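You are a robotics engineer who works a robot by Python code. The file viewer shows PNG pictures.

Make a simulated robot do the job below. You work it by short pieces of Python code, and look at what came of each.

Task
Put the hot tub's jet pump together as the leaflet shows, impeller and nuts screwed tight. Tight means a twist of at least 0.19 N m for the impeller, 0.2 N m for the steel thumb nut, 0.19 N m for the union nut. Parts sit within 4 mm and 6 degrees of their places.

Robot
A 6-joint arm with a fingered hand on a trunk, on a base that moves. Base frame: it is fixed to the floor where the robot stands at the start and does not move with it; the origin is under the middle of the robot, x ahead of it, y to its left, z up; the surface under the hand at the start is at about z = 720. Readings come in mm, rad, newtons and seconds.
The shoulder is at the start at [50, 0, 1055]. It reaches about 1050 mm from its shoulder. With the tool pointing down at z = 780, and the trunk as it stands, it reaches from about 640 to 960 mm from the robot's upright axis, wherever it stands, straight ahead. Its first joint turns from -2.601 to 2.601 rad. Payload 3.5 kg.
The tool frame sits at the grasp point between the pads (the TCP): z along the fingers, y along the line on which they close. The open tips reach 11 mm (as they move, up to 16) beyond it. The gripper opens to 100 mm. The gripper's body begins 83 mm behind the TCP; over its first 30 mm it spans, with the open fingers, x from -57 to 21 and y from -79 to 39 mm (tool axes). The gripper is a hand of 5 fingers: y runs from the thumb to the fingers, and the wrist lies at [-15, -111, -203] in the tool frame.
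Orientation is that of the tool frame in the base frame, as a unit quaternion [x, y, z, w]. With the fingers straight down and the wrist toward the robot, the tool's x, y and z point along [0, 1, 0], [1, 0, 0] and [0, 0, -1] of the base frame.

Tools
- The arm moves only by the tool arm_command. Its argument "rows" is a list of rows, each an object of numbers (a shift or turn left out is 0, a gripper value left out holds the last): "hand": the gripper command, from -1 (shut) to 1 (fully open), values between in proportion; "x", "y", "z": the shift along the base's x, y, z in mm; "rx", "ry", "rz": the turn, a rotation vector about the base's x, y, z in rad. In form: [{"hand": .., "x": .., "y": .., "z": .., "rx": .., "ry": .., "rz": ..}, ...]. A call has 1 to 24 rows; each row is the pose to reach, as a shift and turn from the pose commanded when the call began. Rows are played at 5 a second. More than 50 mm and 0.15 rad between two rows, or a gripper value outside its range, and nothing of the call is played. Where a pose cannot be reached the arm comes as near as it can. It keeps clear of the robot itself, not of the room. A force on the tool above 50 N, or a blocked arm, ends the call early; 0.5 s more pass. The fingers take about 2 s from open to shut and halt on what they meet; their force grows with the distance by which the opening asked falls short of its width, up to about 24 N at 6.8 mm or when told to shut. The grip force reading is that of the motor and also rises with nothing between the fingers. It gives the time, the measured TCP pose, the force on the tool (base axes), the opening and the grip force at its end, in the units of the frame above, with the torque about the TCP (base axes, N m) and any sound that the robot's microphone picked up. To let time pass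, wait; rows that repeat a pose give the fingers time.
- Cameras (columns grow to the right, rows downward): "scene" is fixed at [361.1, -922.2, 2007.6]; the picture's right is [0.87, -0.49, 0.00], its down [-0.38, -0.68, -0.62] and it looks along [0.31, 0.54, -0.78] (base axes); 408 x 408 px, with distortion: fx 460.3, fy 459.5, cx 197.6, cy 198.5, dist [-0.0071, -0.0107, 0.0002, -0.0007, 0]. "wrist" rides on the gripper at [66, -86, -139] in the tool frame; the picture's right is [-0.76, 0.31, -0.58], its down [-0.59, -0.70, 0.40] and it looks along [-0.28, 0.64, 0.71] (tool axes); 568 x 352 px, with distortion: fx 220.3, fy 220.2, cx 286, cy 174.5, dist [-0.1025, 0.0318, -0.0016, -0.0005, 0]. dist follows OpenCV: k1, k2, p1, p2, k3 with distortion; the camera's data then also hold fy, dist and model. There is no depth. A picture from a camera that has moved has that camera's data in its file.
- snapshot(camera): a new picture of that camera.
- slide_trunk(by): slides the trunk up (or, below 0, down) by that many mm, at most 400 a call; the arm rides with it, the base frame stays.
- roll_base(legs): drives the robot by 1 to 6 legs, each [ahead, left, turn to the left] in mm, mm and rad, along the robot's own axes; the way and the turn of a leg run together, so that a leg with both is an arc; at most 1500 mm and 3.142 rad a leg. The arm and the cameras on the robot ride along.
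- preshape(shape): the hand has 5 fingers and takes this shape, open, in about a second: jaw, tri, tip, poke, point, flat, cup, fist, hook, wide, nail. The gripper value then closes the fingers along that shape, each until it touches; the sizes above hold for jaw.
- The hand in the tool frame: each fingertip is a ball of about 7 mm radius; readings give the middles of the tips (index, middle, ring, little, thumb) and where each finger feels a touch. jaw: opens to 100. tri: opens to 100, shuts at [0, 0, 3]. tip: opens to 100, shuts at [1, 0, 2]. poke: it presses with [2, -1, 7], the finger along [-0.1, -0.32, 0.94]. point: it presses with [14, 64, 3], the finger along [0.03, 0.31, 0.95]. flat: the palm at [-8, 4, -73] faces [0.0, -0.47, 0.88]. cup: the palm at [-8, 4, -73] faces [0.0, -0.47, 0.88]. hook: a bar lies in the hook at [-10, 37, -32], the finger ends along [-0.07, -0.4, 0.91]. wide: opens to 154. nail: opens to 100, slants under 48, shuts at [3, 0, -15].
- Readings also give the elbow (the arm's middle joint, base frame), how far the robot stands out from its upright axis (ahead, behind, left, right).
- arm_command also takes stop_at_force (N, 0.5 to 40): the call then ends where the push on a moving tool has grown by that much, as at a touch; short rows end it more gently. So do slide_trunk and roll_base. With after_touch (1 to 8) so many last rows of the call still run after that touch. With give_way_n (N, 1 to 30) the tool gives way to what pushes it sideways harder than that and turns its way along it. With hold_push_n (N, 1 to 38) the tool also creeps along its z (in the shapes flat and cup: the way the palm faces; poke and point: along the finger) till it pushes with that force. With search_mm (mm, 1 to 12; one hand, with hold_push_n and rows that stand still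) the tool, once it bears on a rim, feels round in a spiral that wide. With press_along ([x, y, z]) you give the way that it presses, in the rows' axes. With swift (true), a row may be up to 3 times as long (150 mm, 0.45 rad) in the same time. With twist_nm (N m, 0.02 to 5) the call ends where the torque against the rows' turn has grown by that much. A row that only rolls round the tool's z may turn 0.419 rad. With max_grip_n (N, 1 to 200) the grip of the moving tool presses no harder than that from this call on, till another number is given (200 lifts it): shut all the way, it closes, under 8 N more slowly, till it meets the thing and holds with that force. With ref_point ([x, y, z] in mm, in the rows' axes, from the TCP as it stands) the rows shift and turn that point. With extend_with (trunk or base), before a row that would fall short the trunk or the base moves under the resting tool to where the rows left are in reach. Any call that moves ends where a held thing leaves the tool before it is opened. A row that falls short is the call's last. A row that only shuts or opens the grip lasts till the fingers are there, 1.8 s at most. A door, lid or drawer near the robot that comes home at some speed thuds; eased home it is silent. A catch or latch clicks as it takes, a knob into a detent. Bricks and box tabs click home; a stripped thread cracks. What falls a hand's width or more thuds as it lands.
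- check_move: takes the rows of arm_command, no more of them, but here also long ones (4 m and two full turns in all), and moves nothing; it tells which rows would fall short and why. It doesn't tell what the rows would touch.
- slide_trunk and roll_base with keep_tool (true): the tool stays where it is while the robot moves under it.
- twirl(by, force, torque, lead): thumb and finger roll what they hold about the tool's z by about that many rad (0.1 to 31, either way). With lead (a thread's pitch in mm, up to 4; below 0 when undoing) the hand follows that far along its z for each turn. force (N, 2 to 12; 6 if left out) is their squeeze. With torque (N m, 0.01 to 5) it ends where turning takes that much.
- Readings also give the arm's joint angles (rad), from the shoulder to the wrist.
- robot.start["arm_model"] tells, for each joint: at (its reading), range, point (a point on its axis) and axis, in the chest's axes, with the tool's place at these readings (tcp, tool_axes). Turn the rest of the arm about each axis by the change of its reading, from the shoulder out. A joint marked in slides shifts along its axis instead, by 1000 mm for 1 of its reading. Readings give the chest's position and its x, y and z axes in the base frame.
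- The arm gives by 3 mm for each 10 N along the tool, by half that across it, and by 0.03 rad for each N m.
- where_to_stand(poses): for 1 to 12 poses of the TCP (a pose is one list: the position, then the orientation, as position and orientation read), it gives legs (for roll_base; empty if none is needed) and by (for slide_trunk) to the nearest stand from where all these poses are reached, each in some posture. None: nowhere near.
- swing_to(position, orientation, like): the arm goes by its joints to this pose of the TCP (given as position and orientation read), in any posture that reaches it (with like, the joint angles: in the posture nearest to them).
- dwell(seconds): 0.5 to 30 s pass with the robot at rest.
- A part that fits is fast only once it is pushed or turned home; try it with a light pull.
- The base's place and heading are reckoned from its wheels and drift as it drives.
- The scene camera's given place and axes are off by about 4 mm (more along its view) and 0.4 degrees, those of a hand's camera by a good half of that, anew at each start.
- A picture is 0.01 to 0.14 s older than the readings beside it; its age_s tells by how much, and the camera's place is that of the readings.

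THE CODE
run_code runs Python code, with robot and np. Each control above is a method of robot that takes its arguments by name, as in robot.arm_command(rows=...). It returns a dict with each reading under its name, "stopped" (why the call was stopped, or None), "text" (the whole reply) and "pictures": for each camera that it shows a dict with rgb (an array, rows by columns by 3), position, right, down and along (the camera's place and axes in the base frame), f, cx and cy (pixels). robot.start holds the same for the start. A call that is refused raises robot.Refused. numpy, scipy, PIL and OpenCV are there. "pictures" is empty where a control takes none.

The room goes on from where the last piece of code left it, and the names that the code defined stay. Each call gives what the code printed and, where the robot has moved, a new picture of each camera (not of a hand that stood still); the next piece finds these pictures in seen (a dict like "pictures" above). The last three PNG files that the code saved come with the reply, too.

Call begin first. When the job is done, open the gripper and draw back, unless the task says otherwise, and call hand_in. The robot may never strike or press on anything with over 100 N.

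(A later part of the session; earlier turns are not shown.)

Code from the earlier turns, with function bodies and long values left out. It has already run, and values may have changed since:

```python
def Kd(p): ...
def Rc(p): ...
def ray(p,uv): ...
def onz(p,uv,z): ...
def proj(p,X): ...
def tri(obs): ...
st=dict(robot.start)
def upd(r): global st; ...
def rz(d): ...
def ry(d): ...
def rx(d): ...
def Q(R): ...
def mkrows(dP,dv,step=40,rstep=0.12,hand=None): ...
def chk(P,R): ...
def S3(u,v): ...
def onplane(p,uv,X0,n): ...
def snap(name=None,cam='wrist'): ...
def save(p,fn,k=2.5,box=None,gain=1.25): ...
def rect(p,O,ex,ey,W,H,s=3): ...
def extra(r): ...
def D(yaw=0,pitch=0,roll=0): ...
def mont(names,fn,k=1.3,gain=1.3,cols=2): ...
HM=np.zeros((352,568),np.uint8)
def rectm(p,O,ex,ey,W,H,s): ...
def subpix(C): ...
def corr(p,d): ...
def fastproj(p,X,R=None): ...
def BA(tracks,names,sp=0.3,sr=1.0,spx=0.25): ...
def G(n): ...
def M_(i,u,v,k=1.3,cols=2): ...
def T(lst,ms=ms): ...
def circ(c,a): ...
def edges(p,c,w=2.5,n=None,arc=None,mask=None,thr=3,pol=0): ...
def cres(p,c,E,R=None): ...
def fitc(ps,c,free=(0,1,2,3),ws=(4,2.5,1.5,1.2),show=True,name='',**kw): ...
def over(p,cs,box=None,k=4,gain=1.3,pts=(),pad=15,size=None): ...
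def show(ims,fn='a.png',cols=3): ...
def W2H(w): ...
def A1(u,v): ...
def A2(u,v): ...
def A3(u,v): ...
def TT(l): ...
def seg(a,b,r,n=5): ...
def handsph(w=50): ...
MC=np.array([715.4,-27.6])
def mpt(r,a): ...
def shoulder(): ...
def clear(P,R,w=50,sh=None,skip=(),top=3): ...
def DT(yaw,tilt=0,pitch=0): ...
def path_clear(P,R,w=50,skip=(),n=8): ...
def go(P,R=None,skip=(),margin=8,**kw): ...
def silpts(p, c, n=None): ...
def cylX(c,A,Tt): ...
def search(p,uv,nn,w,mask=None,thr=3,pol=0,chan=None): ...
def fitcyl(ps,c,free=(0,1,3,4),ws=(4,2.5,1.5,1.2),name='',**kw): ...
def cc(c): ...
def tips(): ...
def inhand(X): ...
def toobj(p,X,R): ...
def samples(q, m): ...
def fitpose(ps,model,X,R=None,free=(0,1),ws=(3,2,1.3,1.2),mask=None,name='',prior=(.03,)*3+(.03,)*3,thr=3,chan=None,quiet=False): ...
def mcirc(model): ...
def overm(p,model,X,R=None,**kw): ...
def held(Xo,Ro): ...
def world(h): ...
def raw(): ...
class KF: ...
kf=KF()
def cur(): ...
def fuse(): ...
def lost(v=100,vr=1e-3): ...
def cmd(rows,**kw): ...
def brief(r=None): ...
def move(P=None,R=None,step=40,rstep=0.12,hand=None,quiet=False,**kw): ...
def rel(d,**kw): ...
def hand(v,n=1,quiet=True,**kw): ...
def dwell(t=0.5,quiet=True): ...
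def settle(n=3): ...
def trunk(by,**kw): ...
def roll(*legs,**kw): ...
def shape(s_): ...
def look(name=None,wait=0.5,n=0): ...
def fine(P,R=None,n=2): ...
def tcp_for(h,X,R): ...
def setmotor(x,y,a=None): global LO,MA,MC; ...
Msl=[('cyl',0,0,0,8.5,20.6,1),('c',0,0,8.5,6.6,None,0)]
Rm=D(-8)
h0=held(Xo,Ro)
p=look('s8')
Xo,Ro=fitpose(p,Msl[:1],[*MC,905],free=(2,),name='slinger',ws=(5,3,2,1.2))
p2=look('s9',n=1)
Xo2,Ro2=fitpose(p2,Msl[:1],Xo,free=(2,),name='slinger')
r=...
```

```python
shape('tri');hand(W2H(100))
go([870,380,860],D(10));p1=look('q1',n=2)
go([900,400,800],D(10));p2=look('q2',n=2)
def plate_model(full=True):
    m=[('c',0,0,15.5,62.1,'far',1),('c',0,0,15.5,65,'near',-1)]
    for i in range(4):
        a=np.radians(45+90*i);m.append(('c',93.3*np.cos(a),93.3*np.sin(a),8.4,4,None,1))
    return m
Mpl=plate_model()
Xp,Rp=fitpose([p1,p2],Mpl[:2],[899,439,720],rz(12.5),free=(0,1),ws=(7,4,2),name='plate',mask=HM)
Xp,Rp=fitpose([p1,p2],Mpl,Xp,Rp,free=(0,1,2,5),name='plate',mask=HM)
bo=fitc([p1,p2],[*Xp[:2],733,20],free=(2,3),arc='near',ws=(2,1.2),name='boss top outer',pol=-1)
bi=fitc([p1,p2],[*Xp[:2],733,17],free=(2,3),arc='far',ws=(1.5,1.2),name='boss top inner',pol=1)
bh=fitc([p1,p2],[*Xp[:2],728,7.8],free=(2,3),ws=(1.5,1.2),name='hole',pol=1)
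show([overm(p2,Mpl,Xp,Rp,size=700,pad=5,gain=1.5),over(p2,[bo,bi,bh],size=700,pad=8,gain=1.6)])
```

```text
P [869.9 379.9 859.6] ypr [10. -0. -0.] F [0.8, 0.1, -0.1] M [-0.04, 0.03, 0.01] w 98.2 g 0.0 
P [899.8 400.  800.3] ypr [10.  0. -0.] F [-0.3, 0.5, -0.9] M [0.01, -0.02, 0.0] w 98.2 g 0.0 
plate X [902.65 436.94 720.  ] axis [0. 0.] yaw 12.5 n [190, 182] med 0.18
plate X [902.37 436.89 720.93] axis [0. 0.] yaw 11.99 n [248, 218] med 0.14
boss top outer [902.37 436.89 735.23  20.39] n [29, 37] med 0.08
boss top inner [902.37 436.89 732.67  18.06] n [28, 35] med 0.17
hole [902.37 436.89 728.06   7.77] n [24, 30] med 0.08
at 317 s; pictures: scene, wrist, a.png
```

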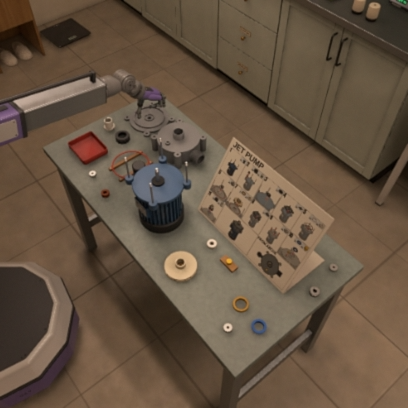

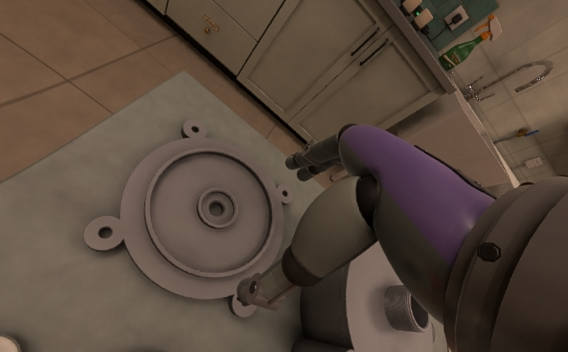

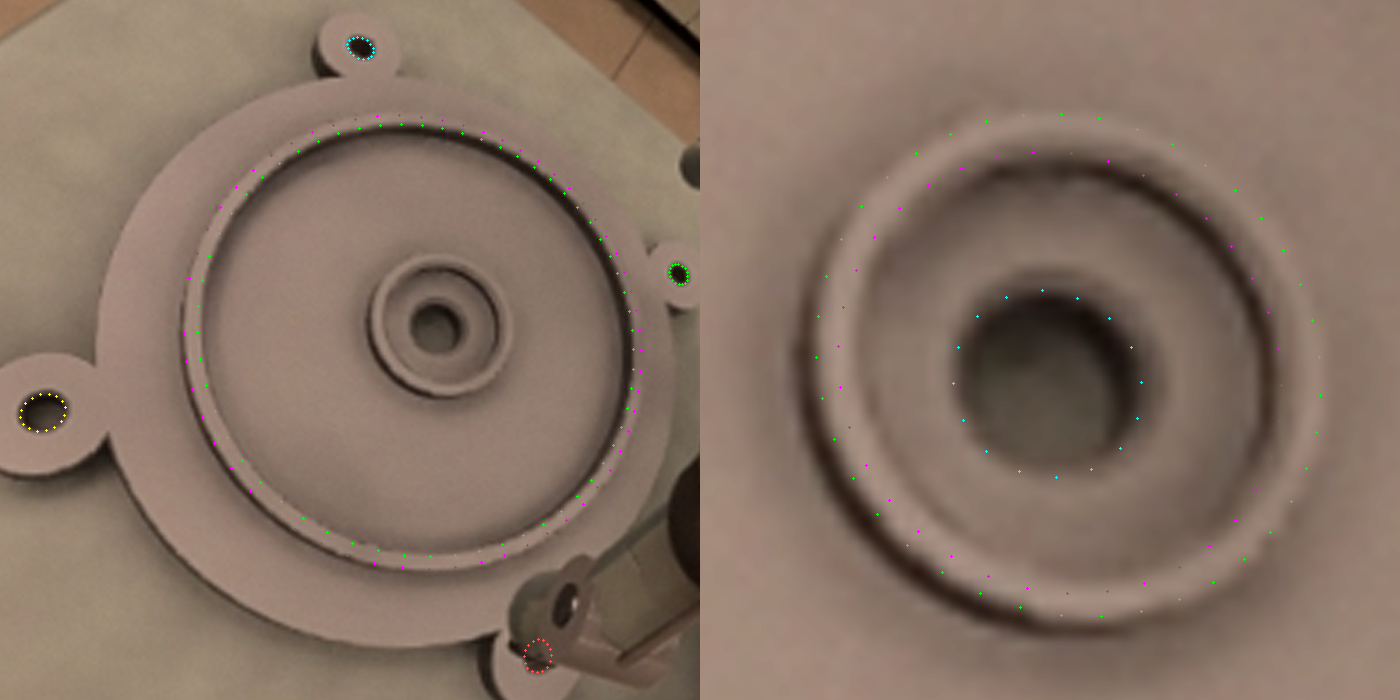

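```python
Rg=D(-5)
hand(W2H(52),2)
Pg=np.array([902.4,436.9,748])+Rg@[0,2.2,0]
go(Pg+[0,0,20],Rg,skip=('plate',));move(Pg,Rg,step=10)
r=rel([0,0,-12],step=1,stop_at_force=2.5)
dwell(0.5,quiet=False)
r=hand(-1,4,quiet=False,max_grip_n=12);print(st['fingertips'])
p=look('q3');Xo,Ro=fitpose(p,Mpl,Xp,Rp,free=(0,1,5),name='table')
h0=held(Xo,Ro);print(h0[0])
rel([0,0,8],step=2);dwell(1,quiet=False);p2=look('q4');Xo2,Ro2=fitpose(p2,Mpl,*world(h0),free=(0,1,2,3,4,5),name='lifted');print(held(Xo2,Ro2)[0])
show([overm(p,Mpl,Xo,Ro,size=600,pad=5,gain=1.6),overm(p2,Mpl,Xo2,Ro2,size=600,pad=5,gain=1.6)])
```

```text
P [904.4 436.8 768.2] ypr [-5. -0. -0.] F [-0.6, 0.5, -0.3] M [-0.01, -0.04, -0.01] w 52.2 g 0.0 
P [904.4 436.6 748. ] ypr [-5. -0. -0.] F [0.4, 0.0, 0.0] M [-0.05, 0.03, -0.02] w 52.2 g 0.1 
P [904.7 436.3 741.5] ypr [-5.1 -0.  -0. ] F [-0.4, -0.7, 1.1] M [0.0, 0.09, -0.04] w 52.1 g 0.1 touch: [-, -, -, -, [3.6, -37.0, 11.9]] | stopped in row 8: force
P [904.9 436.1 741.5] ypr [-5.1 -0.1 -0. ] F [-0.2, 0.1, 2.2] M [0.01, 0.01, 0.03] w 52.1 g 0.1 mean force: [-0.14, 0.4, 1.6] | touch: [-, -, -, -, [4.6, -36.4, 12.6]]
P [905.1 436.1 741.6] ypr [-5.1 -0.1 -0. ] F [1.8, -0.4, 2.9] M [-0.01, -0.02, -0.02] w 31.6 g 5.1 mean force: [0.24, -0.28, 2.1] | touch: [[5.6, 17.6, 7.5], [-6.7, 16.8, 6.7], -, -, [0.1, -22.4, 7.4]]
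[[9.1, 20.5, 4.2], [-8.4, 19.9, 3.0], [-23.6, -17.8, -47.3], [-33.6, -17.1, -54.2], [0.2, -27.0, 3.5]]
table X [902.56 436.36 720.93] axis [0. 0.] yaw 12.07 n [203] med 0.16
[ 0.07 -2.7  20.77]
P [905.  436.2 749.7] ypr [-5.1 -0.1 -0. ] F [0.1, -0.1, 0.1] M [-0.02, -0.02, 0.04] w 11.1 g 0.1 stopped in row 4: the held thing left the tool; the commanded pose is now the measured one
P [904.9 436.2 749.6] ypr [-5.1 -0.1 -0. ] F [-0.2, 0.2, 0.6] M [0.01, -0.01, 0.02] w 0.3 g 12.4 mean force: [-0.09, 0.06, -0.04]
lifted X [902.9  436.29 722.42] axis [-0.6  1.3] yaw 12.05 n [164] med 0.16
[-0.08 -2.07 27.23]
at 329 s; pictures: scene, wrist, a.png
```

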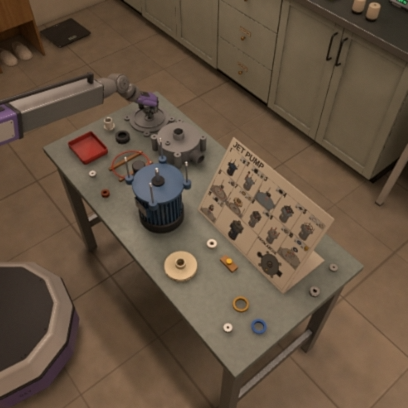

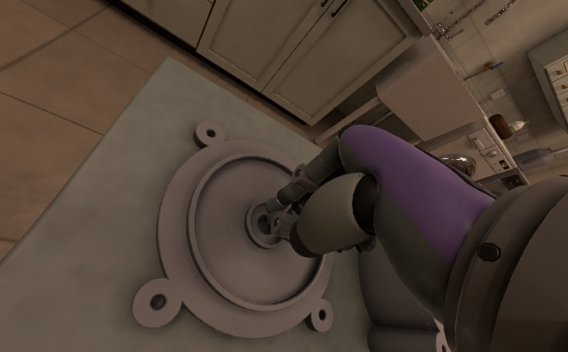

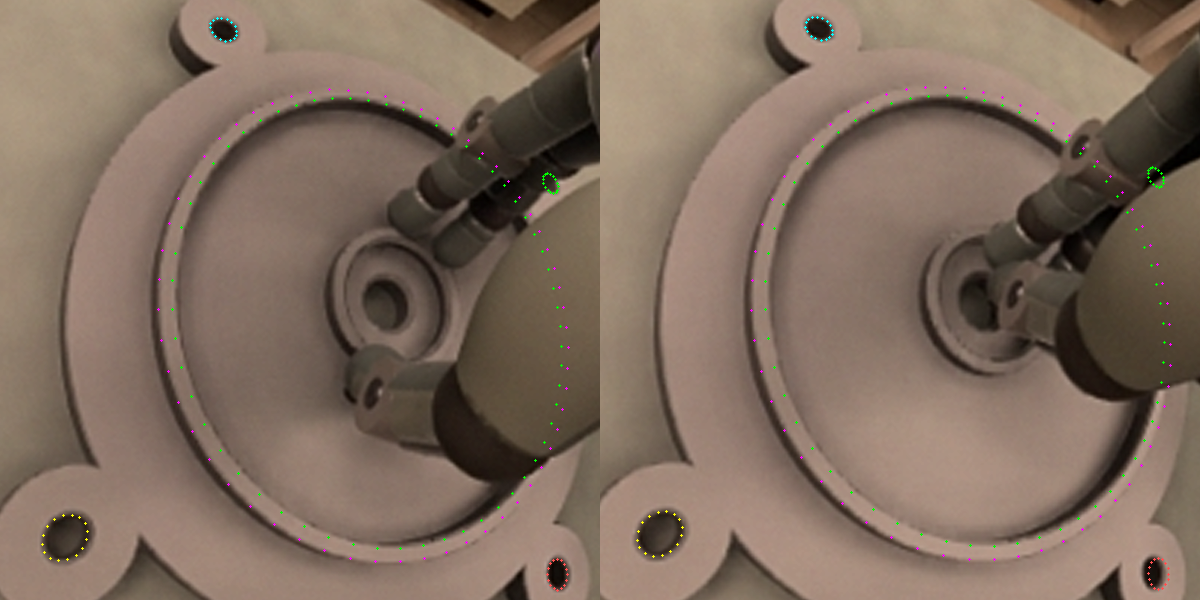

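```python
rel([0,0,30],step=15);kf.v+=1
shape('nail');r=hand(W2H(47),3,max_grip_n=200);print(r['gripper_width'],r['fingertips'])
p=look('q5',n=2);Xp,Rp=fitpose(p,Mpl,[902.5,436.4,720.9],Rp,free=(0,1,5),name='plate')
ft=np.mean([hand(W2H(47))['fingertips'] for _ in range(3)],0);mid=(ft[0]+ft[4])/2;print(mid)
Pg=np.array([*Xp[:2],750])-Rg@[mid[0],mid[1],0]
move(Pg,Rg,step=10)
r=rel([0,0,-22],step=1,stop_at_force=2.5)
dwell(0.5,quiet=False);p=look('q6')
show([over(p,[],(220,140,350,290),k=5,gain=1.8)])
```

```text
P [904.6 436.1 782.3] ypr [-5.1 -0.1 -0. ] F [-0.1, 0.0, -0.1] M [-0.03, 0.01, 0.0] w 0.3 g 12.3 
47.8 [[1.2, 31.5, -13.2], [-8.0, -11.8, -32.3], [-24.2, -17.4, -41.0], [-32.8, -15.3, -48.8], [0.9, -31.4, -12.6]]
plate X [902.13 435.86 720.9 ] axis [0. 0.] yaw 12.04 n [229] med 0.37
[  1.05   0.05 -12.9 ]
P [901.7 434.5 749.7] ypr [-5. -0. -0.] F [0.2, 0.0, -0.5] M [0.0, -0.02, 0.01] w 47.8 g 0.2 
P [902.1 434.4 727.6] ypr [-5.  -0.1 -0. ] F [0.7, 0.3, -0.1] M [0.0, 0.0, -0.02] w 47.8 g 0.0 
P [902.3 434.4 727.5] ypr [-5.1 -0.1 -0. ] F [-0.3, 0.2, -0.3] M [0.04, -0.01, -0.02] w 47.8 g 0.0 mean force: [0.31, 0.04, -0.08]
at 344 s; pictures: scene, wrist, a.png
```

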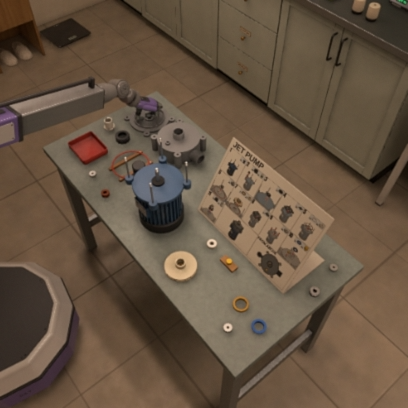

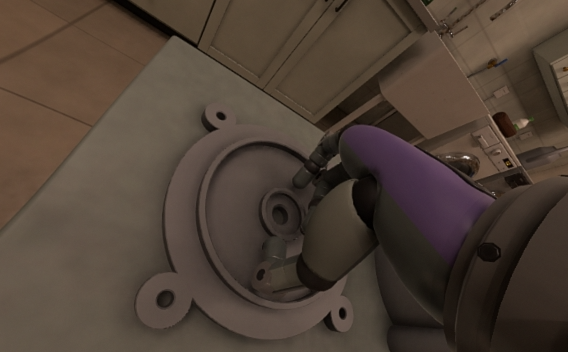

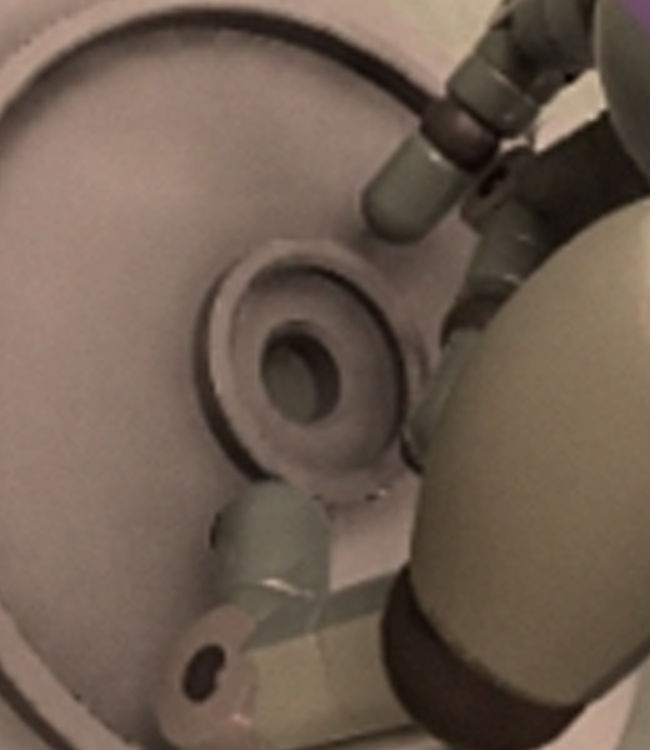

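```python
rel([0,0.8,0],quiet=True)
r=rel([0,0,-10],step=1,stop_at_force=2.5)
dwell(0.5,quiet=False);print(st['fingertips']);p=look('q7')
show([over(p,[],(220,140,350,310),k=4,gain=1.8)])
```

```text
P [902.7 435.1 725.3] ypr [-5.1 -0.1 -0. ] F [0.6, 0.0, 0.3] M [0.01, 0.03, -0.03] w 47.6 g 0.0 touch: [-, -, -, -, [-1.7, -25.3, -4.3]] | stopped in row 4: force
P [902.7 435.2 725. ] ypr [-5.1 -0.1 -0. ] F [-0.2, 0.3, 1.2] M [0.02, 0.03, -0.02] w 47.6 g 0.0 mean force: [0.03, 0.17, 1.33] | touch: [-, -, -, -, [-2.8, -25.3, -4.7]]
[[1.2, 31.5, -13.2], [-8.0, -11.8, -32.3], [-24.2, -17.4, -41.0], [-32.8, -15.3, -48.8], [1.1, -29.4, -13.1]]
at 346 s; pictures: scene, wrist, a.png
```

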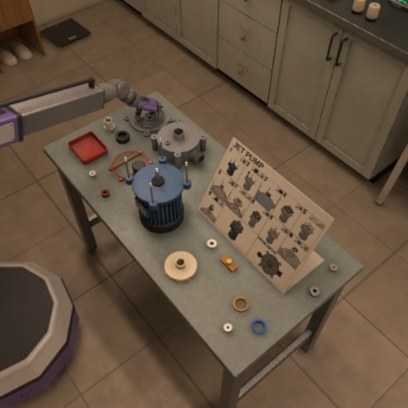

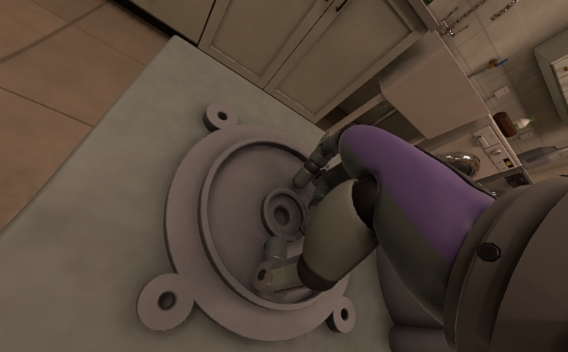

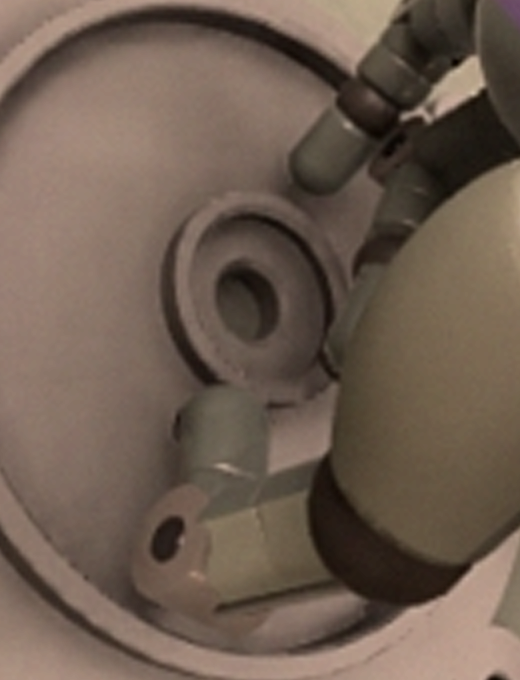

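```python
r=cmd([{'hand':-1}]*6,max_grip_n=12,hold_push_n=3);brief(r);print(st['fingertips'])
r=cmd([{'hand':-1}]*3);brief(r)
p=look('q8');Xo,Ro=fitpose(p,Mpl,Xp,Rp,free=(0,1,5),name='table')
h0=held(Xo,Ro);print(h0[0])
rel([0,0,8],step=2);dwell(1,quiet=False);p2=look('q9');Xo2,Ro2=fitpose(p2,Mpl,*world(h0),free=(0,1,2,3,4,5),name='lifted');print(held(Xo2,Ro2)[0])
show([overm(p,Mpl,Xo,Ro,size=600,pad=5,gain=1.6),overm(p2,Mpl,Xo2,Ro2,size=600,pad=5,gain=1.6)])
```

```text
P [902.1 435.3 724.4] ypr [-5.1 -0.3 -0.1] F [-1.5, -0.6, 2.7] M [0.0, -0.07, 0.0] w 34.9 g 5.0 mean force: [-1.96, -0.33, 3.04] | touch: [[2.4, 21.1, -10.5], -, -, -, [0.9, -19.6, -8.9]]
[[2.2, 25.0, -14.0], [-7.9, -14.3, -39.6], [-22.7, -17.9, -47.9], [-32.2, -16.5, -55.2], [2.3, -24.7, -14.9]]
P [902.1 435.3 724.4] ypr [-5.1 -0.3 -0.1] F [-2.1, -0.9, 2.8] M [0.01, -0.04, 0.01] w 34.9 g 5.1 mean force: [-1.68, -0.14, 2.67] | touch: [[2.2, 20.9, -10.5], -, -, -, [1.4, -18.7, -8.6]]
table X [903.2  436.02 720.9 ] axis [0. 0.] yaw 11.97 n [189] med 0.18
[0.82 1.   3.51]
P [902.9 435.  731.1] ypr [-5.1 -0.3 -0.1] F [0.3, 0.2, -0.6] M [0.0, -0.01, -0.02] w 16.3 g 10.4 stopped in row 4: the held thing left the tool; the commanded pose is now the measured one
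P [903.1 435.  731.1] ypr [-5.1 -0.3 -0.1] F [-0.5, 0.4, -0.3] M [-0.01, 0.01, 0.0] w 0.0 g 0.0 mean force: [-0.15, -0.05, 0.16]
lifted X [904.16 436.   721.92] axis [0.  0.3] yaw 11.75 n [191] med 0.15
[1.12 0.93 9.18]
at 353 s; pictures: scene, wrist, a.png
```

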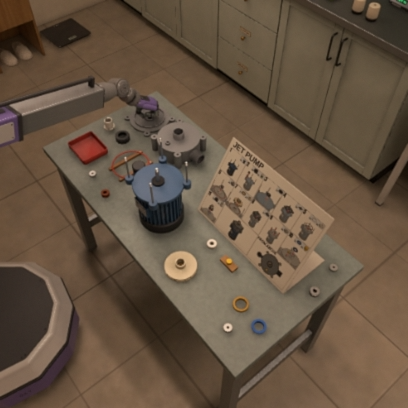

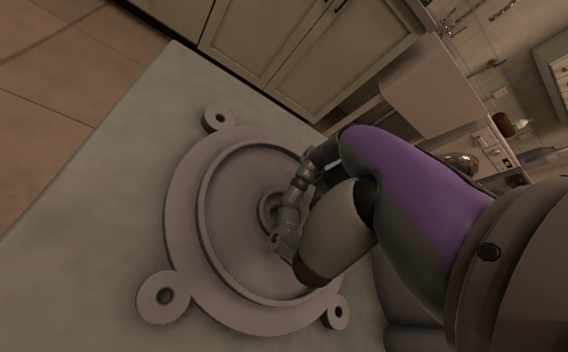

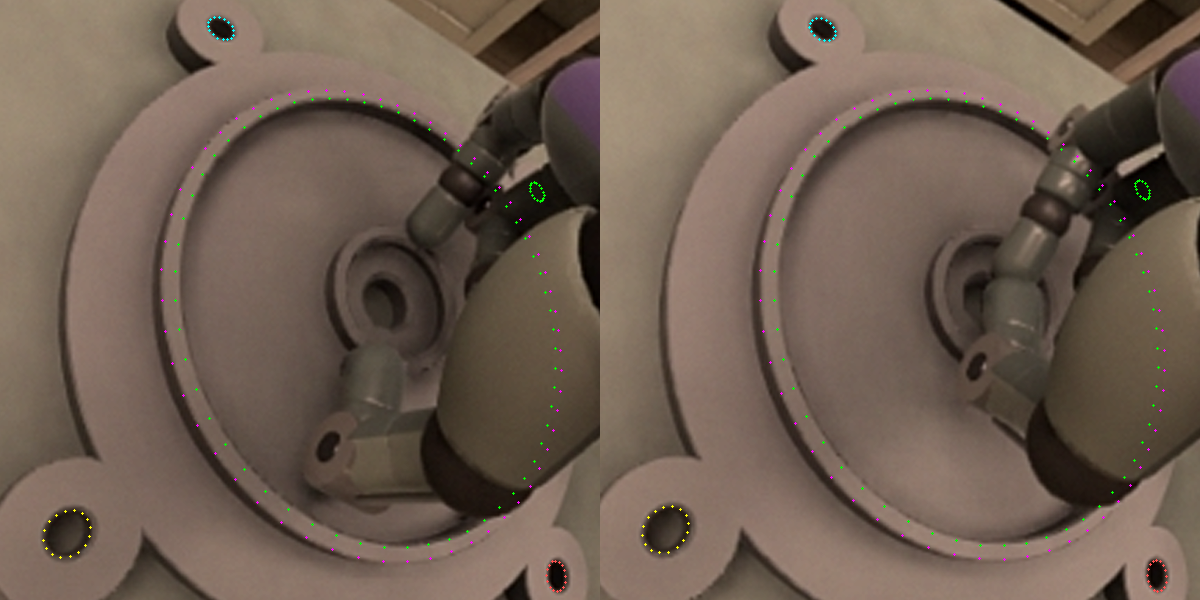

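```python
rel([0,0,50],step=15)
shape('wide');hand(1,2,max_grip_n=200);r=hand(0.79,4);print(r['gripper_width'],r['fingertips'])
p=look('q10',n=2);Xp,Rp=fitpose(p,Mpl,[903.5,436,720.9],Rp,free=(0,1,5),name='plate')
Rg=D(-5,1.0)
ft=np.array(st['fingertips']);mid=(ft[1]+ft[4])/2;print(mid)
Pg=np.array([*Xp[:2],742])-Rg@[-5,mid[1],0]
print(clear(Pg-[0,0,15],Rg,137,skip=('plate','table')))
move(Pg,Rg,step=10)
r=rel([0,0,-20],step=1,stop_at_force=2.5)
dwell(0.5,quiet=False);print(tips());p=look('q11')
show([over(p,[],(130,90,430,352),k=3,gain=1.8)])
```

```text
P [902.8 435.1 781.2] ypr [-5.1 -0.3 -0.1] F [0.9, 0.1, 0.9] M [0.01, -0.02, 0.0] w 0.0 g 11.8 
138.0 [[5.8, 74.7, -13.4], [-10.9, 75.9, -9.0], [-26.6, 77.0, -11.9], [-44.7, 71.7, -35.2], [-0.2, -76.5, -9.4]]
plate X [904.63 436.24 720.9 ] axis [0. 0.] yaw 11.8 n [222] med 0.16
[-5.55 -0.3  -9.2 ]
([(43, 'tail', 'hand'), (48, 'union', 'hand'), (54, 'housing', 'hand')], 'L', 803, 'wr', 42)
P [905.6 441.  742.2] ypr [-5.  1.  0.] F [0.7, 0.2, 0.3] M [-0.02, -0.05, -0.02] w 138.0 g 0.1 
P [905.5 440.6 729.6] ypr [-5.   1.   0.1] F [0.1, 0.5, 1.9] M [0.0, -0.02, -0.01] w 137.9 g 0.1 touch: [-, [-10.6, 76.3, -3.1], -, -, [-0.8, -66.0, -8.4]] | stopped in row 17: force
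P [905.4 440.4 729.6] ypr [-5.1  1.   0.1] F [-0.2, -0.4, 1.4] M [-0.04, 0.02, -0.01] w 138.0 g 0.0 mean force: [-0.74, 0.42, 1.75] | touch: [-, [-11.8, 76.0, -2.1], -, -, [-1.0, -65.6, -8.0]]
[[980.55 439.5  741.75]
 [980.19 422.77 737.31]
 [979.95 407.03 740.17]
 [973.46 389.41 763.54]
 [829.45 446.79 739.99]]
at 367 s; pictures: scene, wrist, a.png
```

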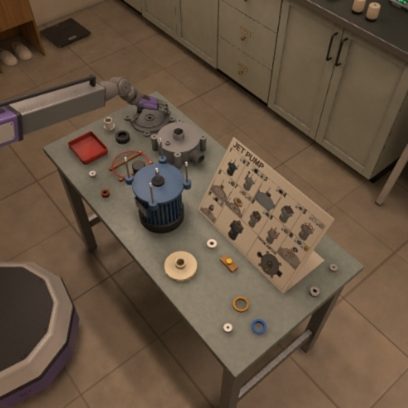

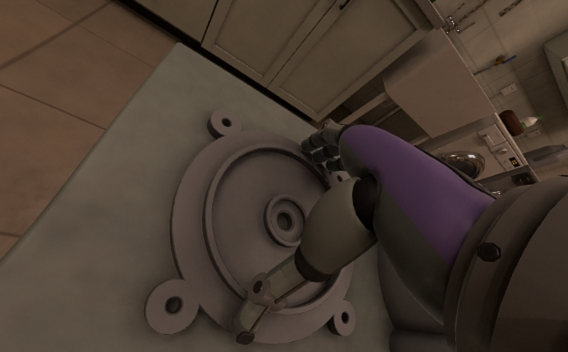

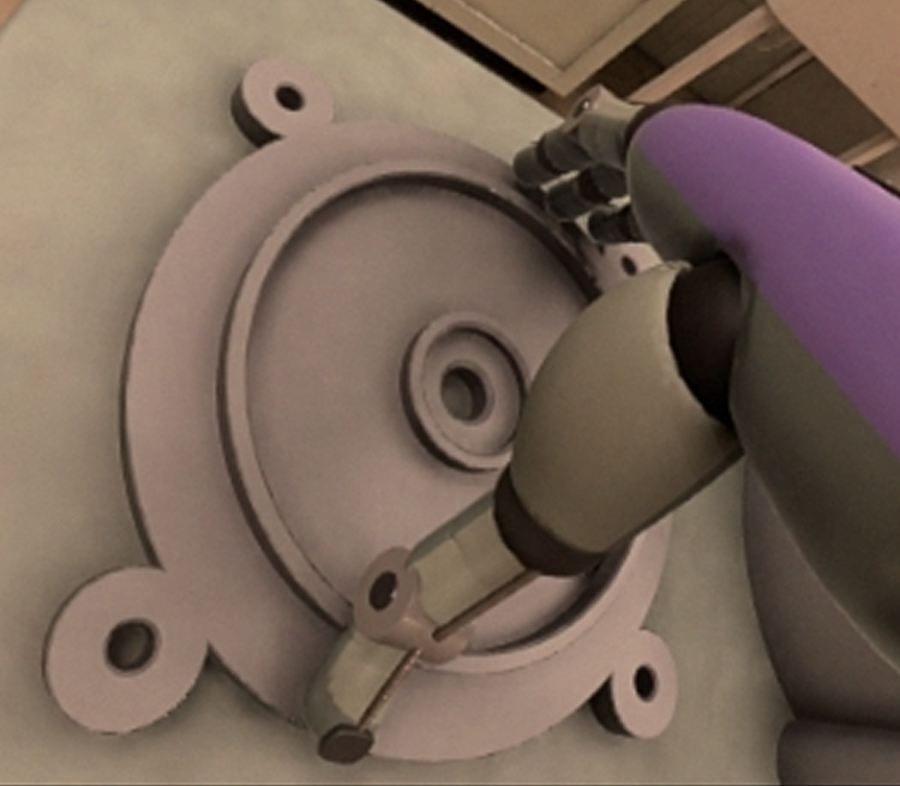

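```python
rel([0,0,45],step=15)
shape('tri')
for w in(100,96,92,88,84):
    hand(W2H(70),2);r=hand(W2H(w),4);print(w,r['gripper_width'],[r['fingertips'][i] for i in(0,1,4)])
p=look('q12',n=1);Xp,Rp=fitpose(p,Mpl,Xp,Rp,free=(0,1,5),name='plate')
show([over(p,[],(200,110,400,330),k=3.5,gain=1.8)])
```

```text
P [905.3 440.3 774.2] ypr [-5.1  1.   0.1] F [-0.2, -0.6, 1.0] M [-0.03, 0.02, 0.0] w 139.2 g 0.1 
100 99.8 [[9.3, 56.6, 0.6], [-8.9, 57.1, 4.0], [-0.6, -58.1, 2.7]]
96 95.6 [[8.0, 54.1, 1.2], [-9.2, 54.7, 4.4], [0.5, -55.7, 2.7]]
92 92.3 [[8.3, 51.8, 1.6], [-9.2, 52.8, 4.3], [0.3, -53.8, 2.9]]
88 88.9 [[9.0, 49.8, 2.0], [-8.8, 50.9, 3.5], [0.2, -51.7, 3.1]]
84 83.7 [[9.6, 48.9, 1.7], [-8.9, 49.2, 3.8], [-0.1, -49.7, 3.0]]
plate X [903.9  435.64 720.9 ] axis [0. 0.] yaw 11.81 n [196] med 0.33
at 385 s; pictures: scene, wrist, a.png
```

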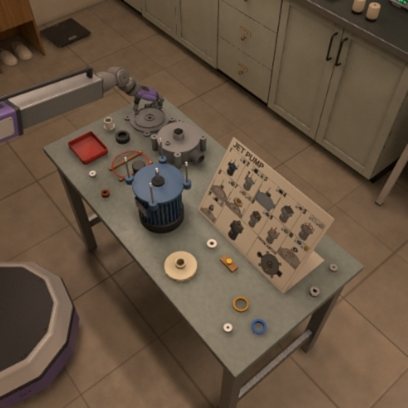

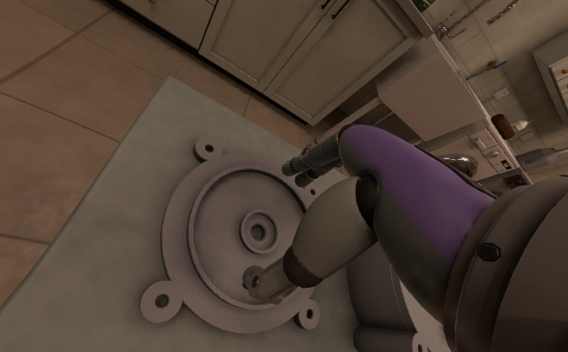

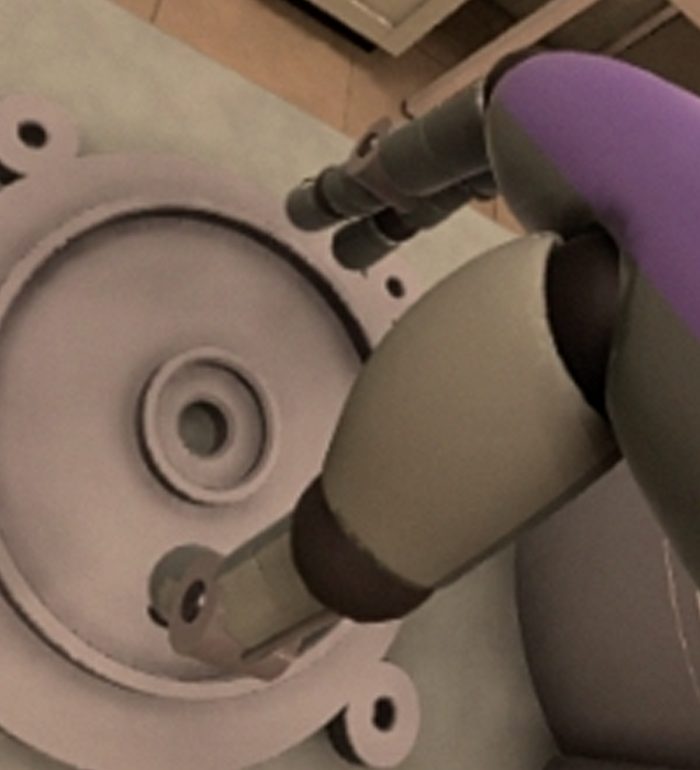

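```python
Rg=DT(-5,8,1)
Pg=np.array([904.2,435.9,748])-Rg@[0,-1.5,3]
move(Pg+[0,0,10],Rg,step=10);move(Pg,Rg)
r=rel([0,0,-16],step=1,stop_at_force=2.5)
dwell(0.5,quiet=False)
rel([0,0,0.4],quiet=True)
for w in(90,95,100):
    r=hand(W2H(w),3,quiet=False);print([r['fingertips'][i] for i in(0,1,4)])
p=look('q13');show([over(p,[],(200,110,400,330),k=3.5,gain=1.8)])
```

```text
P [905.8 436.3 760.8] ypr [-5.1  1.  -8. ] F [0.1, -0.3, 0.4] M [0.0, 0.0, 0.01] w 83.7 g 0.1 
P [905.9 436.1 750.8] ypr [-5.1  1.  -8. ] F [-0.4, -0.1, 0.8] M [-0.04, 0.02, -0.02] w 83.7 g 0.1 
P [906.3 436.6 741. ] ypr [-5.1  1.  -8. ] F [0.1, 0.3, 1.5] M [-0.01, 0.1, -0.04] w 84.1 g 0.0 touch: [-, -, -, -, [4.1, -53.7, 12.2]] | stopped in row 12: force
P [906.4 436.9 741. ] ypr [-5.1  1.  -8. ] F [-0.8, -0.7, 0.4] M [-0.01, 0.0, 0.01] w 85.1 g 0.1 mean force: [0.21, -0.12, 1.76] | touch: [-, [-5.0, 54.1, 11.1], -, -, [3.8, -55.0, 13.3]]
P [906.4 437.  741.3] ypr [-5.1  1.  -8. ] F [-2.1, -0.1, 0.4] M [-0.01, -0.02, 0.0] w 89.1 g 0.0 mean force: [-0.34, -0.02, 0.08] | touch: [-, [-13.1, 58.4, 4.9], -, -, -]
[[9.2, 50.7, 1.4], [-9.2, 50.8, 4.6], [-0.1, -52.7, 3.9]]
P [906.4 437.  741.3] ypr [-5.1  1.  -8. ] F [-1.3, 0.9, 1.1] M [0.01, 0.04, -0.05] w 95.1 g 0.1 mean force: [-1.48, 0.27, 1.42] | touch: [-, [-12.1, 60.1, 5.3], -, -, [3.8, -60.6, 5.9]]
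[[9.5, 53.0, 1.4], [-7.5, 52.8, 4.5], [-0.1, -54.1, 4.1]]
P [906.4 436.9 741.6] ypr [-5.1  1.  -8. ] F [-1.9, 1.0, 1.6] M [-0.07, -0.1, 0.02] w 98.1 g 0.0 mean force: [-1.52, 0.65, 2.1] | touch: [[13.2, 61.4, 4.2], [-13.0, 60.8, 5.6], -, -, [2.8, -59.5, 6.3]]
[[8.4, 54.6, 0.4], [-9.5, 53.6, 5.4], [0.7, -52.5, 4.4]]
at 395 s; pictures: scene, wrist, a.png
```

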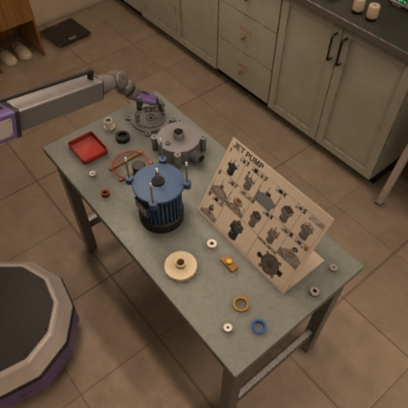

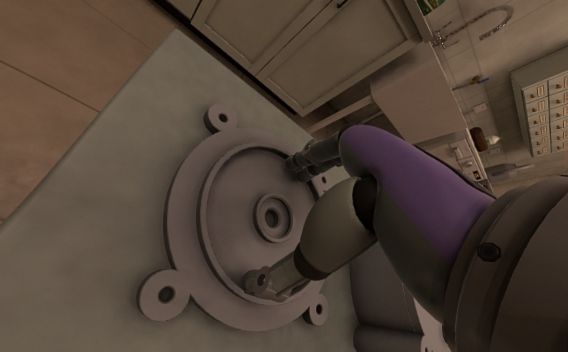

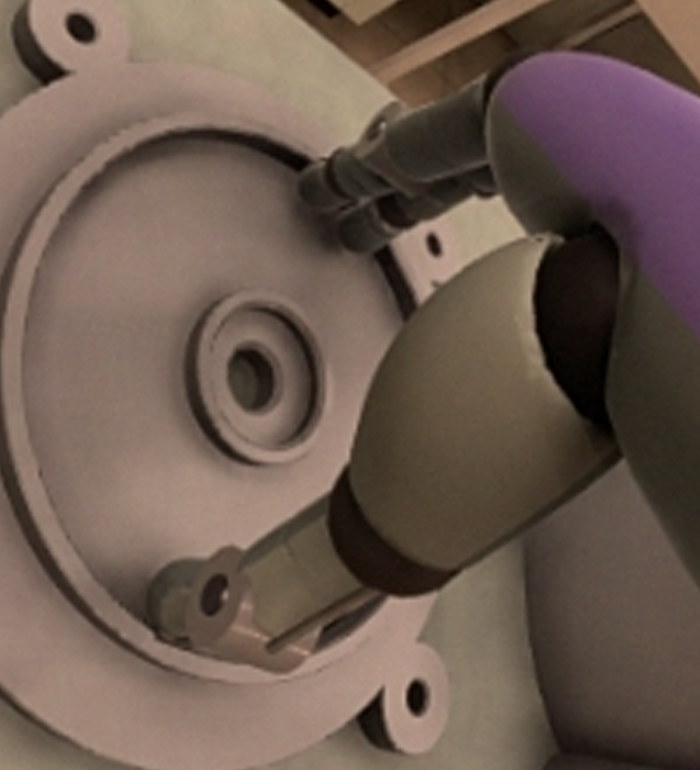

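```python
Xo,Ro=fitpose(p,Mpl,Xp,Rp,free=(0,1,5),name='table');h0=held(Xo,Ro)
for i in range(4):
    rel([0,0,1.5],quiet=True);dwell(0.5,quiet=False)
p2=look('q14');Xo2,Ro2=fitpose(p2,Mpl,*world(h0),free=(0,1,2,3,4,5),name='lifted');print(h0[0],held(Xo2,Ro2)[0])
show([overm(p2,Mpl,Xo2,Ro2,size=600,pad=5,gain=1.6)])
```

```text
table X [908.4  435.14 720.9 ] axis [0. 0.] yaw 11.98 n [211] med 0.24
P [906.3 437.  743.2] ypr [-5.1  1.  -8. ] F [-0.3, 0.0, -1.7] M [0.0, 0.11, 0.05] w 87.9 g 0.0 mean force: [-0.49, 0.34, 0.36] | touch: [[13.4, 62.8, 3.4], [-11.7, 63.7, 6.6], -, -, [2.7, -59.0, 7.3]]
P [906.2 436.7 744.6] ypr [-5.1  1.1 -8. ] F [0.9, -0.6, 1.5] M [0.01, 0.1, 0.04] w 97.7 g 0.0 mean force: [0.62, 0.44, 0.49] | touch: [-, [-13.2, 63.0, 8.7], -, -, [3.1, -58.1, 8.4]]
P [906.1 436.7 746.5] ypr [-5.1  1.1 -8. ] F [0.8, 0.9, 2.3] M [-0.01, -0.04, -0.02] w 100.0 g 0.0 mean force: [-0.39, 0.18, 1.19] | touch: [-, [-8.4, 63.6, 8.4], -, -, [2.9, -62.4, 8.3]]
P [906.2 436.7 747.9] ypr [-5.1  1.  -8. ] F [1.6, 1.0, 2.2] M [-0.01, -0.07, 0.01] w 98.0 g 0.1 mean force: [1.12, 0.05, 2.03] | touch: [-, [-5.9, 57.2, 10.4], -, -, -]
lifted X [906.37 435.49 730.33] axis [-0.8 -2.2] yaw 12.25 n [78] med 0.31
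[ 1.35  2.54 20.85] [ 1.25  0.54 17.55]
at 401 s; pictures: scene, wrist, a.png
```

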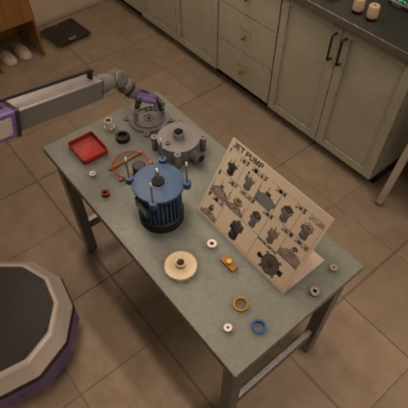

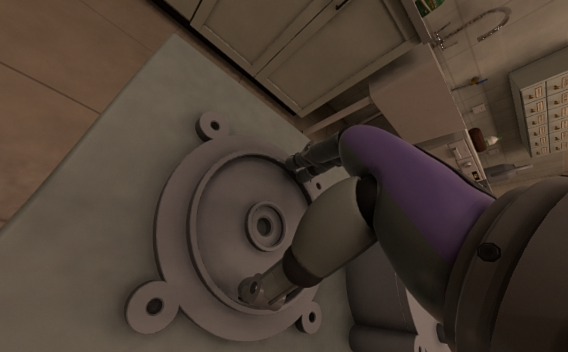

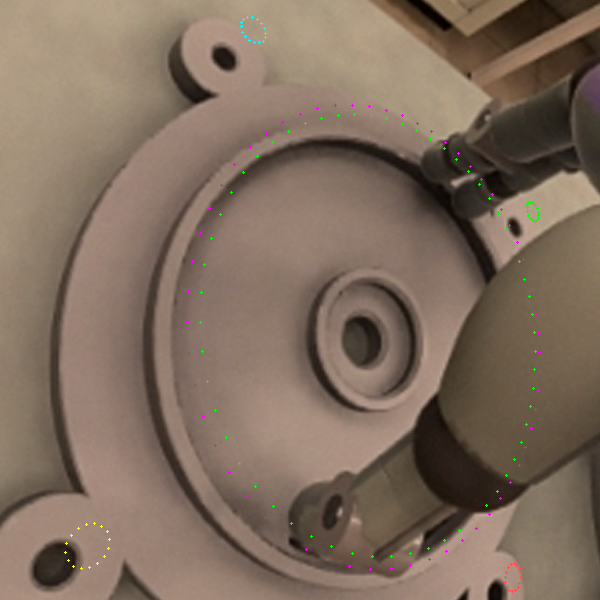

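```python
rel([0,0,35],step=15);hand(W2H(32),3)
Rg=DT(-1,0,-12)
go([845,420,790],Rg,skip=('plate',));p=look('q15',n=2)
Xp,Rp=fitpose(p,Mpl[:2],[907,435.5,720.9],Rp,free=(0,1),ws=(6,4,2),name='plate')
Xp,Rp=fitpose(p,Mpl,Xp,Rp,free=(0,1,5),name='plate')
print(st['gripper_width'],st['fingertips'])
show([overm(p,Mpl,Xp,Rp,size=600,pad=15,gain=1.6)])
```

```text
P [906.1 436.7 782.9] ypr [-5.1  1.  -8. ] F [-0.9, 0.0, 0.0] M [0.0, 0.0, -0.01] w 98.2 g 0.1 
P [844.7 420.1 790. ] ypr [ -1. -12.  -0.] F [-0.5, -0.9, 0.1] M [0.0, 0.01, 0.02] w 33.1 g 0.0 
plate X [900.52 436.52 720.9 ] axis [0. 0.] yaw 11.81 n [173] med 0.13
plate X [900.52 436.52 720.9 ] axis [0. 0.] yaw 12.24 n [203] med 0.12
33.1 [[8.6, 22.6, 4.2], [-8.3, 24.0, 2.9], [-22.6, -17.1, -41.6], [-32.6, -16.6, -48.3], [0.3, -24.0, 3.0]]
at 409 s; pictures: scene, wrist, a.png
```

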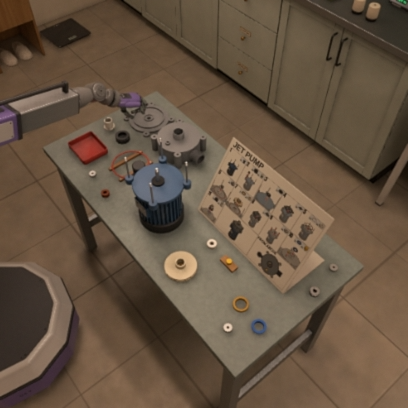

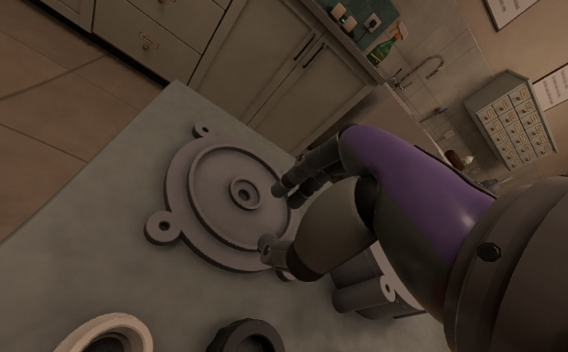

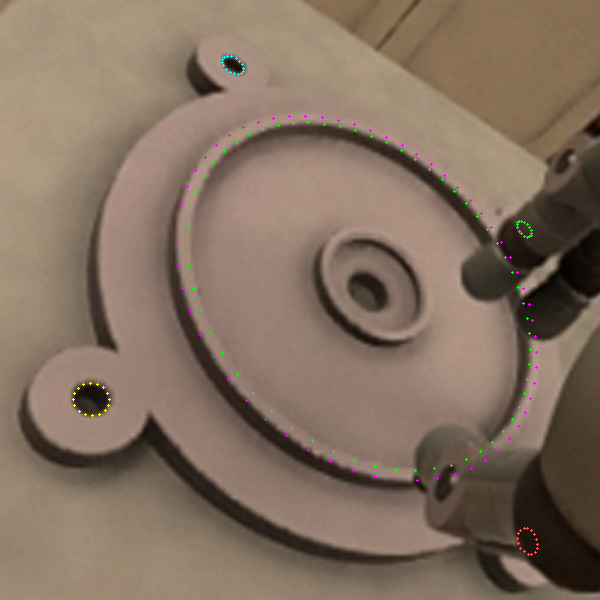

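```python
u=np.array([np.cos(np.radians(179)),np.sin(np.radians(179)),0])
C=np.array([*Xp[:2],0])+72.7*u+[0,0,741]
Pg=C-Rg@[0,-0.3,3.4]
move(Pg+[0,0,15],Rg,step=15);move(Pg,Rg,step=5,stop_at_force=3)
r=rel([0,0,-12],step=1,stop_at_force=2.5);dwell(0.5,quiet=False)
hand(W2H(25),3,quiet=False)
r=rel([0,0,-4],step=1,stop_at_force=2);dwell(0.5,quiet=False);print(tips()[[0,1,4]])
p=look('q16');show([over(p,[],(200,140,340,300),k=4,gain=1.8)])
```

```text
P [827.4 437.9 759.5] ypr [ -1. -12.  -0.] F [0.6, 0.7, 0.0] M [0.01, 0.02, -0.03] w 33.1 g 0.1 
P [827.6 437.7 744.4] ypr [ -1. -12.  -0.] F [0.0, 0.2, -0.9] M [0.01, 0.0, 0.0] w 33.1 g 0.1 
P [827.5 437.8 736.8] ypr [ -1. -12.  -0.] F [-0.6, -0.2, 1.1] M [-0.01, 0.03, 0.0] w 33.1 g 0.0 touch: [-, -, -, -, [3.8, -26.0, 11.6]] | stopped in row 9: force
P [827.4 437.9 737.1] ypr [ -1. -12.  -0.] F [-0.5, 0.4, 2.3] M [-0.03, 0.1, 0.02] w 31.9 g 0.0 mean force: [0.02, 0.82, 1.63] | touch: [-, -, -, -, [4.4, -26.3, 12.1]]
P [827.3 438.  737.1] ypr [ -1.1 -12.   -0. ] F [0.2, -0.1, 1.9] M [-0.03, -0.04, -0.01] w 21.3 g 1.0 mean force: [0.03, 0.2, 2.16] | touch: [[9.6, 12.5, 3.3], [-10.6, 17.6, 8.9], -, -, [0.1, -9.2, 6.6]]
P [827.4 438.  737.2] ypr [ -1.1 -12.   -0.1] F [0.8, -0.7, 1.2] M [-0.02, -0.06, 0.01] w 25.6 g 0.2 touch: [-, [-11.4, 19.8, 11.1], -, -, -] | stopped in row 2: the held thing left the tool; the commanded pose is now the measured one
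P [827.4 438.1 737.2] ypr [ -1.1 -12.   -0.1] F [-0.4, -0.2, 1.0] M [-0.05, 0.0, -0.02] w 25.8 g 0.0 mean force: [-0.28, -0.68, 1.95] | touch: [-, [-11.0, 20.0, 12.8], -, -, -]
[[846.7  446.5  736.99]
 [847.05 429.89 737.25]
 [807.36 438.73 730.37]]
at 417 s; pictures: scene, wrist, a.png
```

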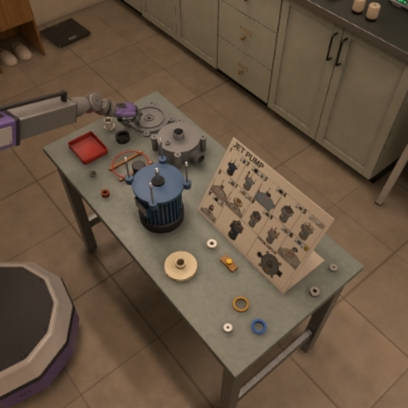

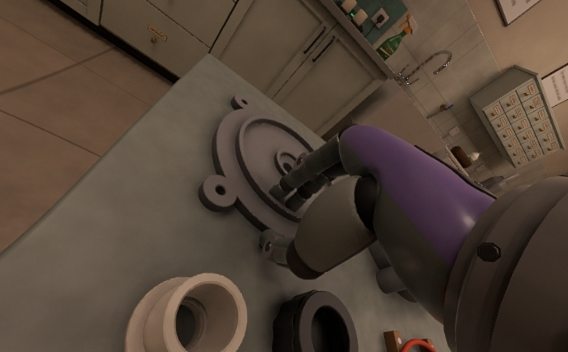

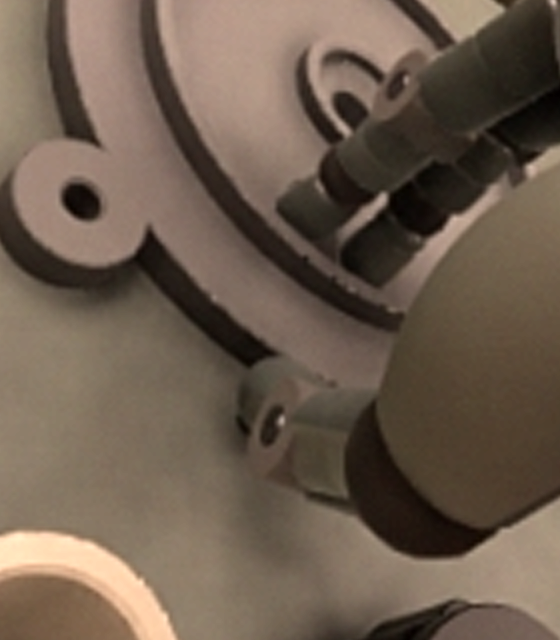

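```python
r=hand(-1,5,quiet=False,max_grip_n=24);print(st['fingertips'])
p=look('q17');Xo,Ro=fitpose(p,Mpl,Xp,Rp,free=(0,1,5),name='table',ws=(4,2,1.2));h0=held(Xo,Ro)
for i in range(4):
    r=rel([0,0,2],quiet=True);dwell(0.5,quiet=False)
    if r['stopped']: break
p2=look('q18');Xo2,Ro2=fitpose(p2,Mpl,*world(h0),free=(0,1,2,3,4,5),name='lifted',ws=(6,4,2,1.2));print(h0[0],held(Xo2,Ro2)[0])
show([overm(p,Mpl,Xo,Ro,size=600,pad=5,gain=1.6),overm(p2,Mpl,Xo2,Ro2,size=600,pad=5,gain=1.6)])
```

```text
P [827.6 438.1 737.5] ypr [ -1.1 -12.   -0.1] F [2.1, 0.2, 6.3] M [0.06, 0.18, -0.13] w 11.7 g 24.0 mean force: [1.59, 0.0, 4.18] | touch: [[9.5, 11.0, 4.0], [-9.8, 10.5, 5.1], -, -, [-3.9, -11.8, 8.2]]
[[8.1, 14.0, 4.1], [-10.4, 14.9, 4.0], [-23.1, -20.3, -51.8], [-31.5, -17.8, -61.7], [-0.1, -11.9, 1.6]]
table X [898.47 437.77 720.9 ] axis [0. 0.] yaw 12.52 n [168] med 0.12
P [827.5 438.2 739.8] ypr [ -1.2 -12.   -0.1] F [0.7, 1.0, 3.0] M [0.03, 0.13, -0.13] w 10.3 g 23.7 mean force: [0.43, 0.73, 2.41] | touch: [[7.9, 7.9, 5.6], [-11.1, 9.0, 5.2], -, -, [-5.8, -13.2, 10.1]]
P [827.6 438.1 742.1] ypr [ -1.2 -12.   -0.1] F [1.3, -0.5, 4.5] M [-0.04, -0.02, 0.0] w 6.3 g 23.4 mean force: [2.09, -0.11, 5.24]
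P [827.7 437.8 744.9] ypr [ -1.2 -12.   -0.1] F [-0.2, -0.1, 2.5] M [-0.01, 0.03, 0.0] w 2.6 g 5.1 touch: [-, [-10.0, 6.0, 7.0], -, -, -] | stopped in row 1: the held thing left the tool; the commanded pose is now the measured one
P [827.8 437.6 744.9] ypr [ -1.2 -12.   -0.1] F [-0.2, -0.6, 2.0] M [0.01, -0.04, 0.04] w 6.2 g 5.2 mean force: [-0.05, -0.59, 2.0] | touch: [-, [-8.3, 4.7, 7.2], -, -, -]
lifted X [894.32 438.04 726.59] axis [ 3.9 -1.1] yaw 11.48 n [87] med 0.14
[ 1.   65.68 31.16] [ 1.84 61.26 31.76]
at 424 s; pictures: scene, wrist, a.png
```

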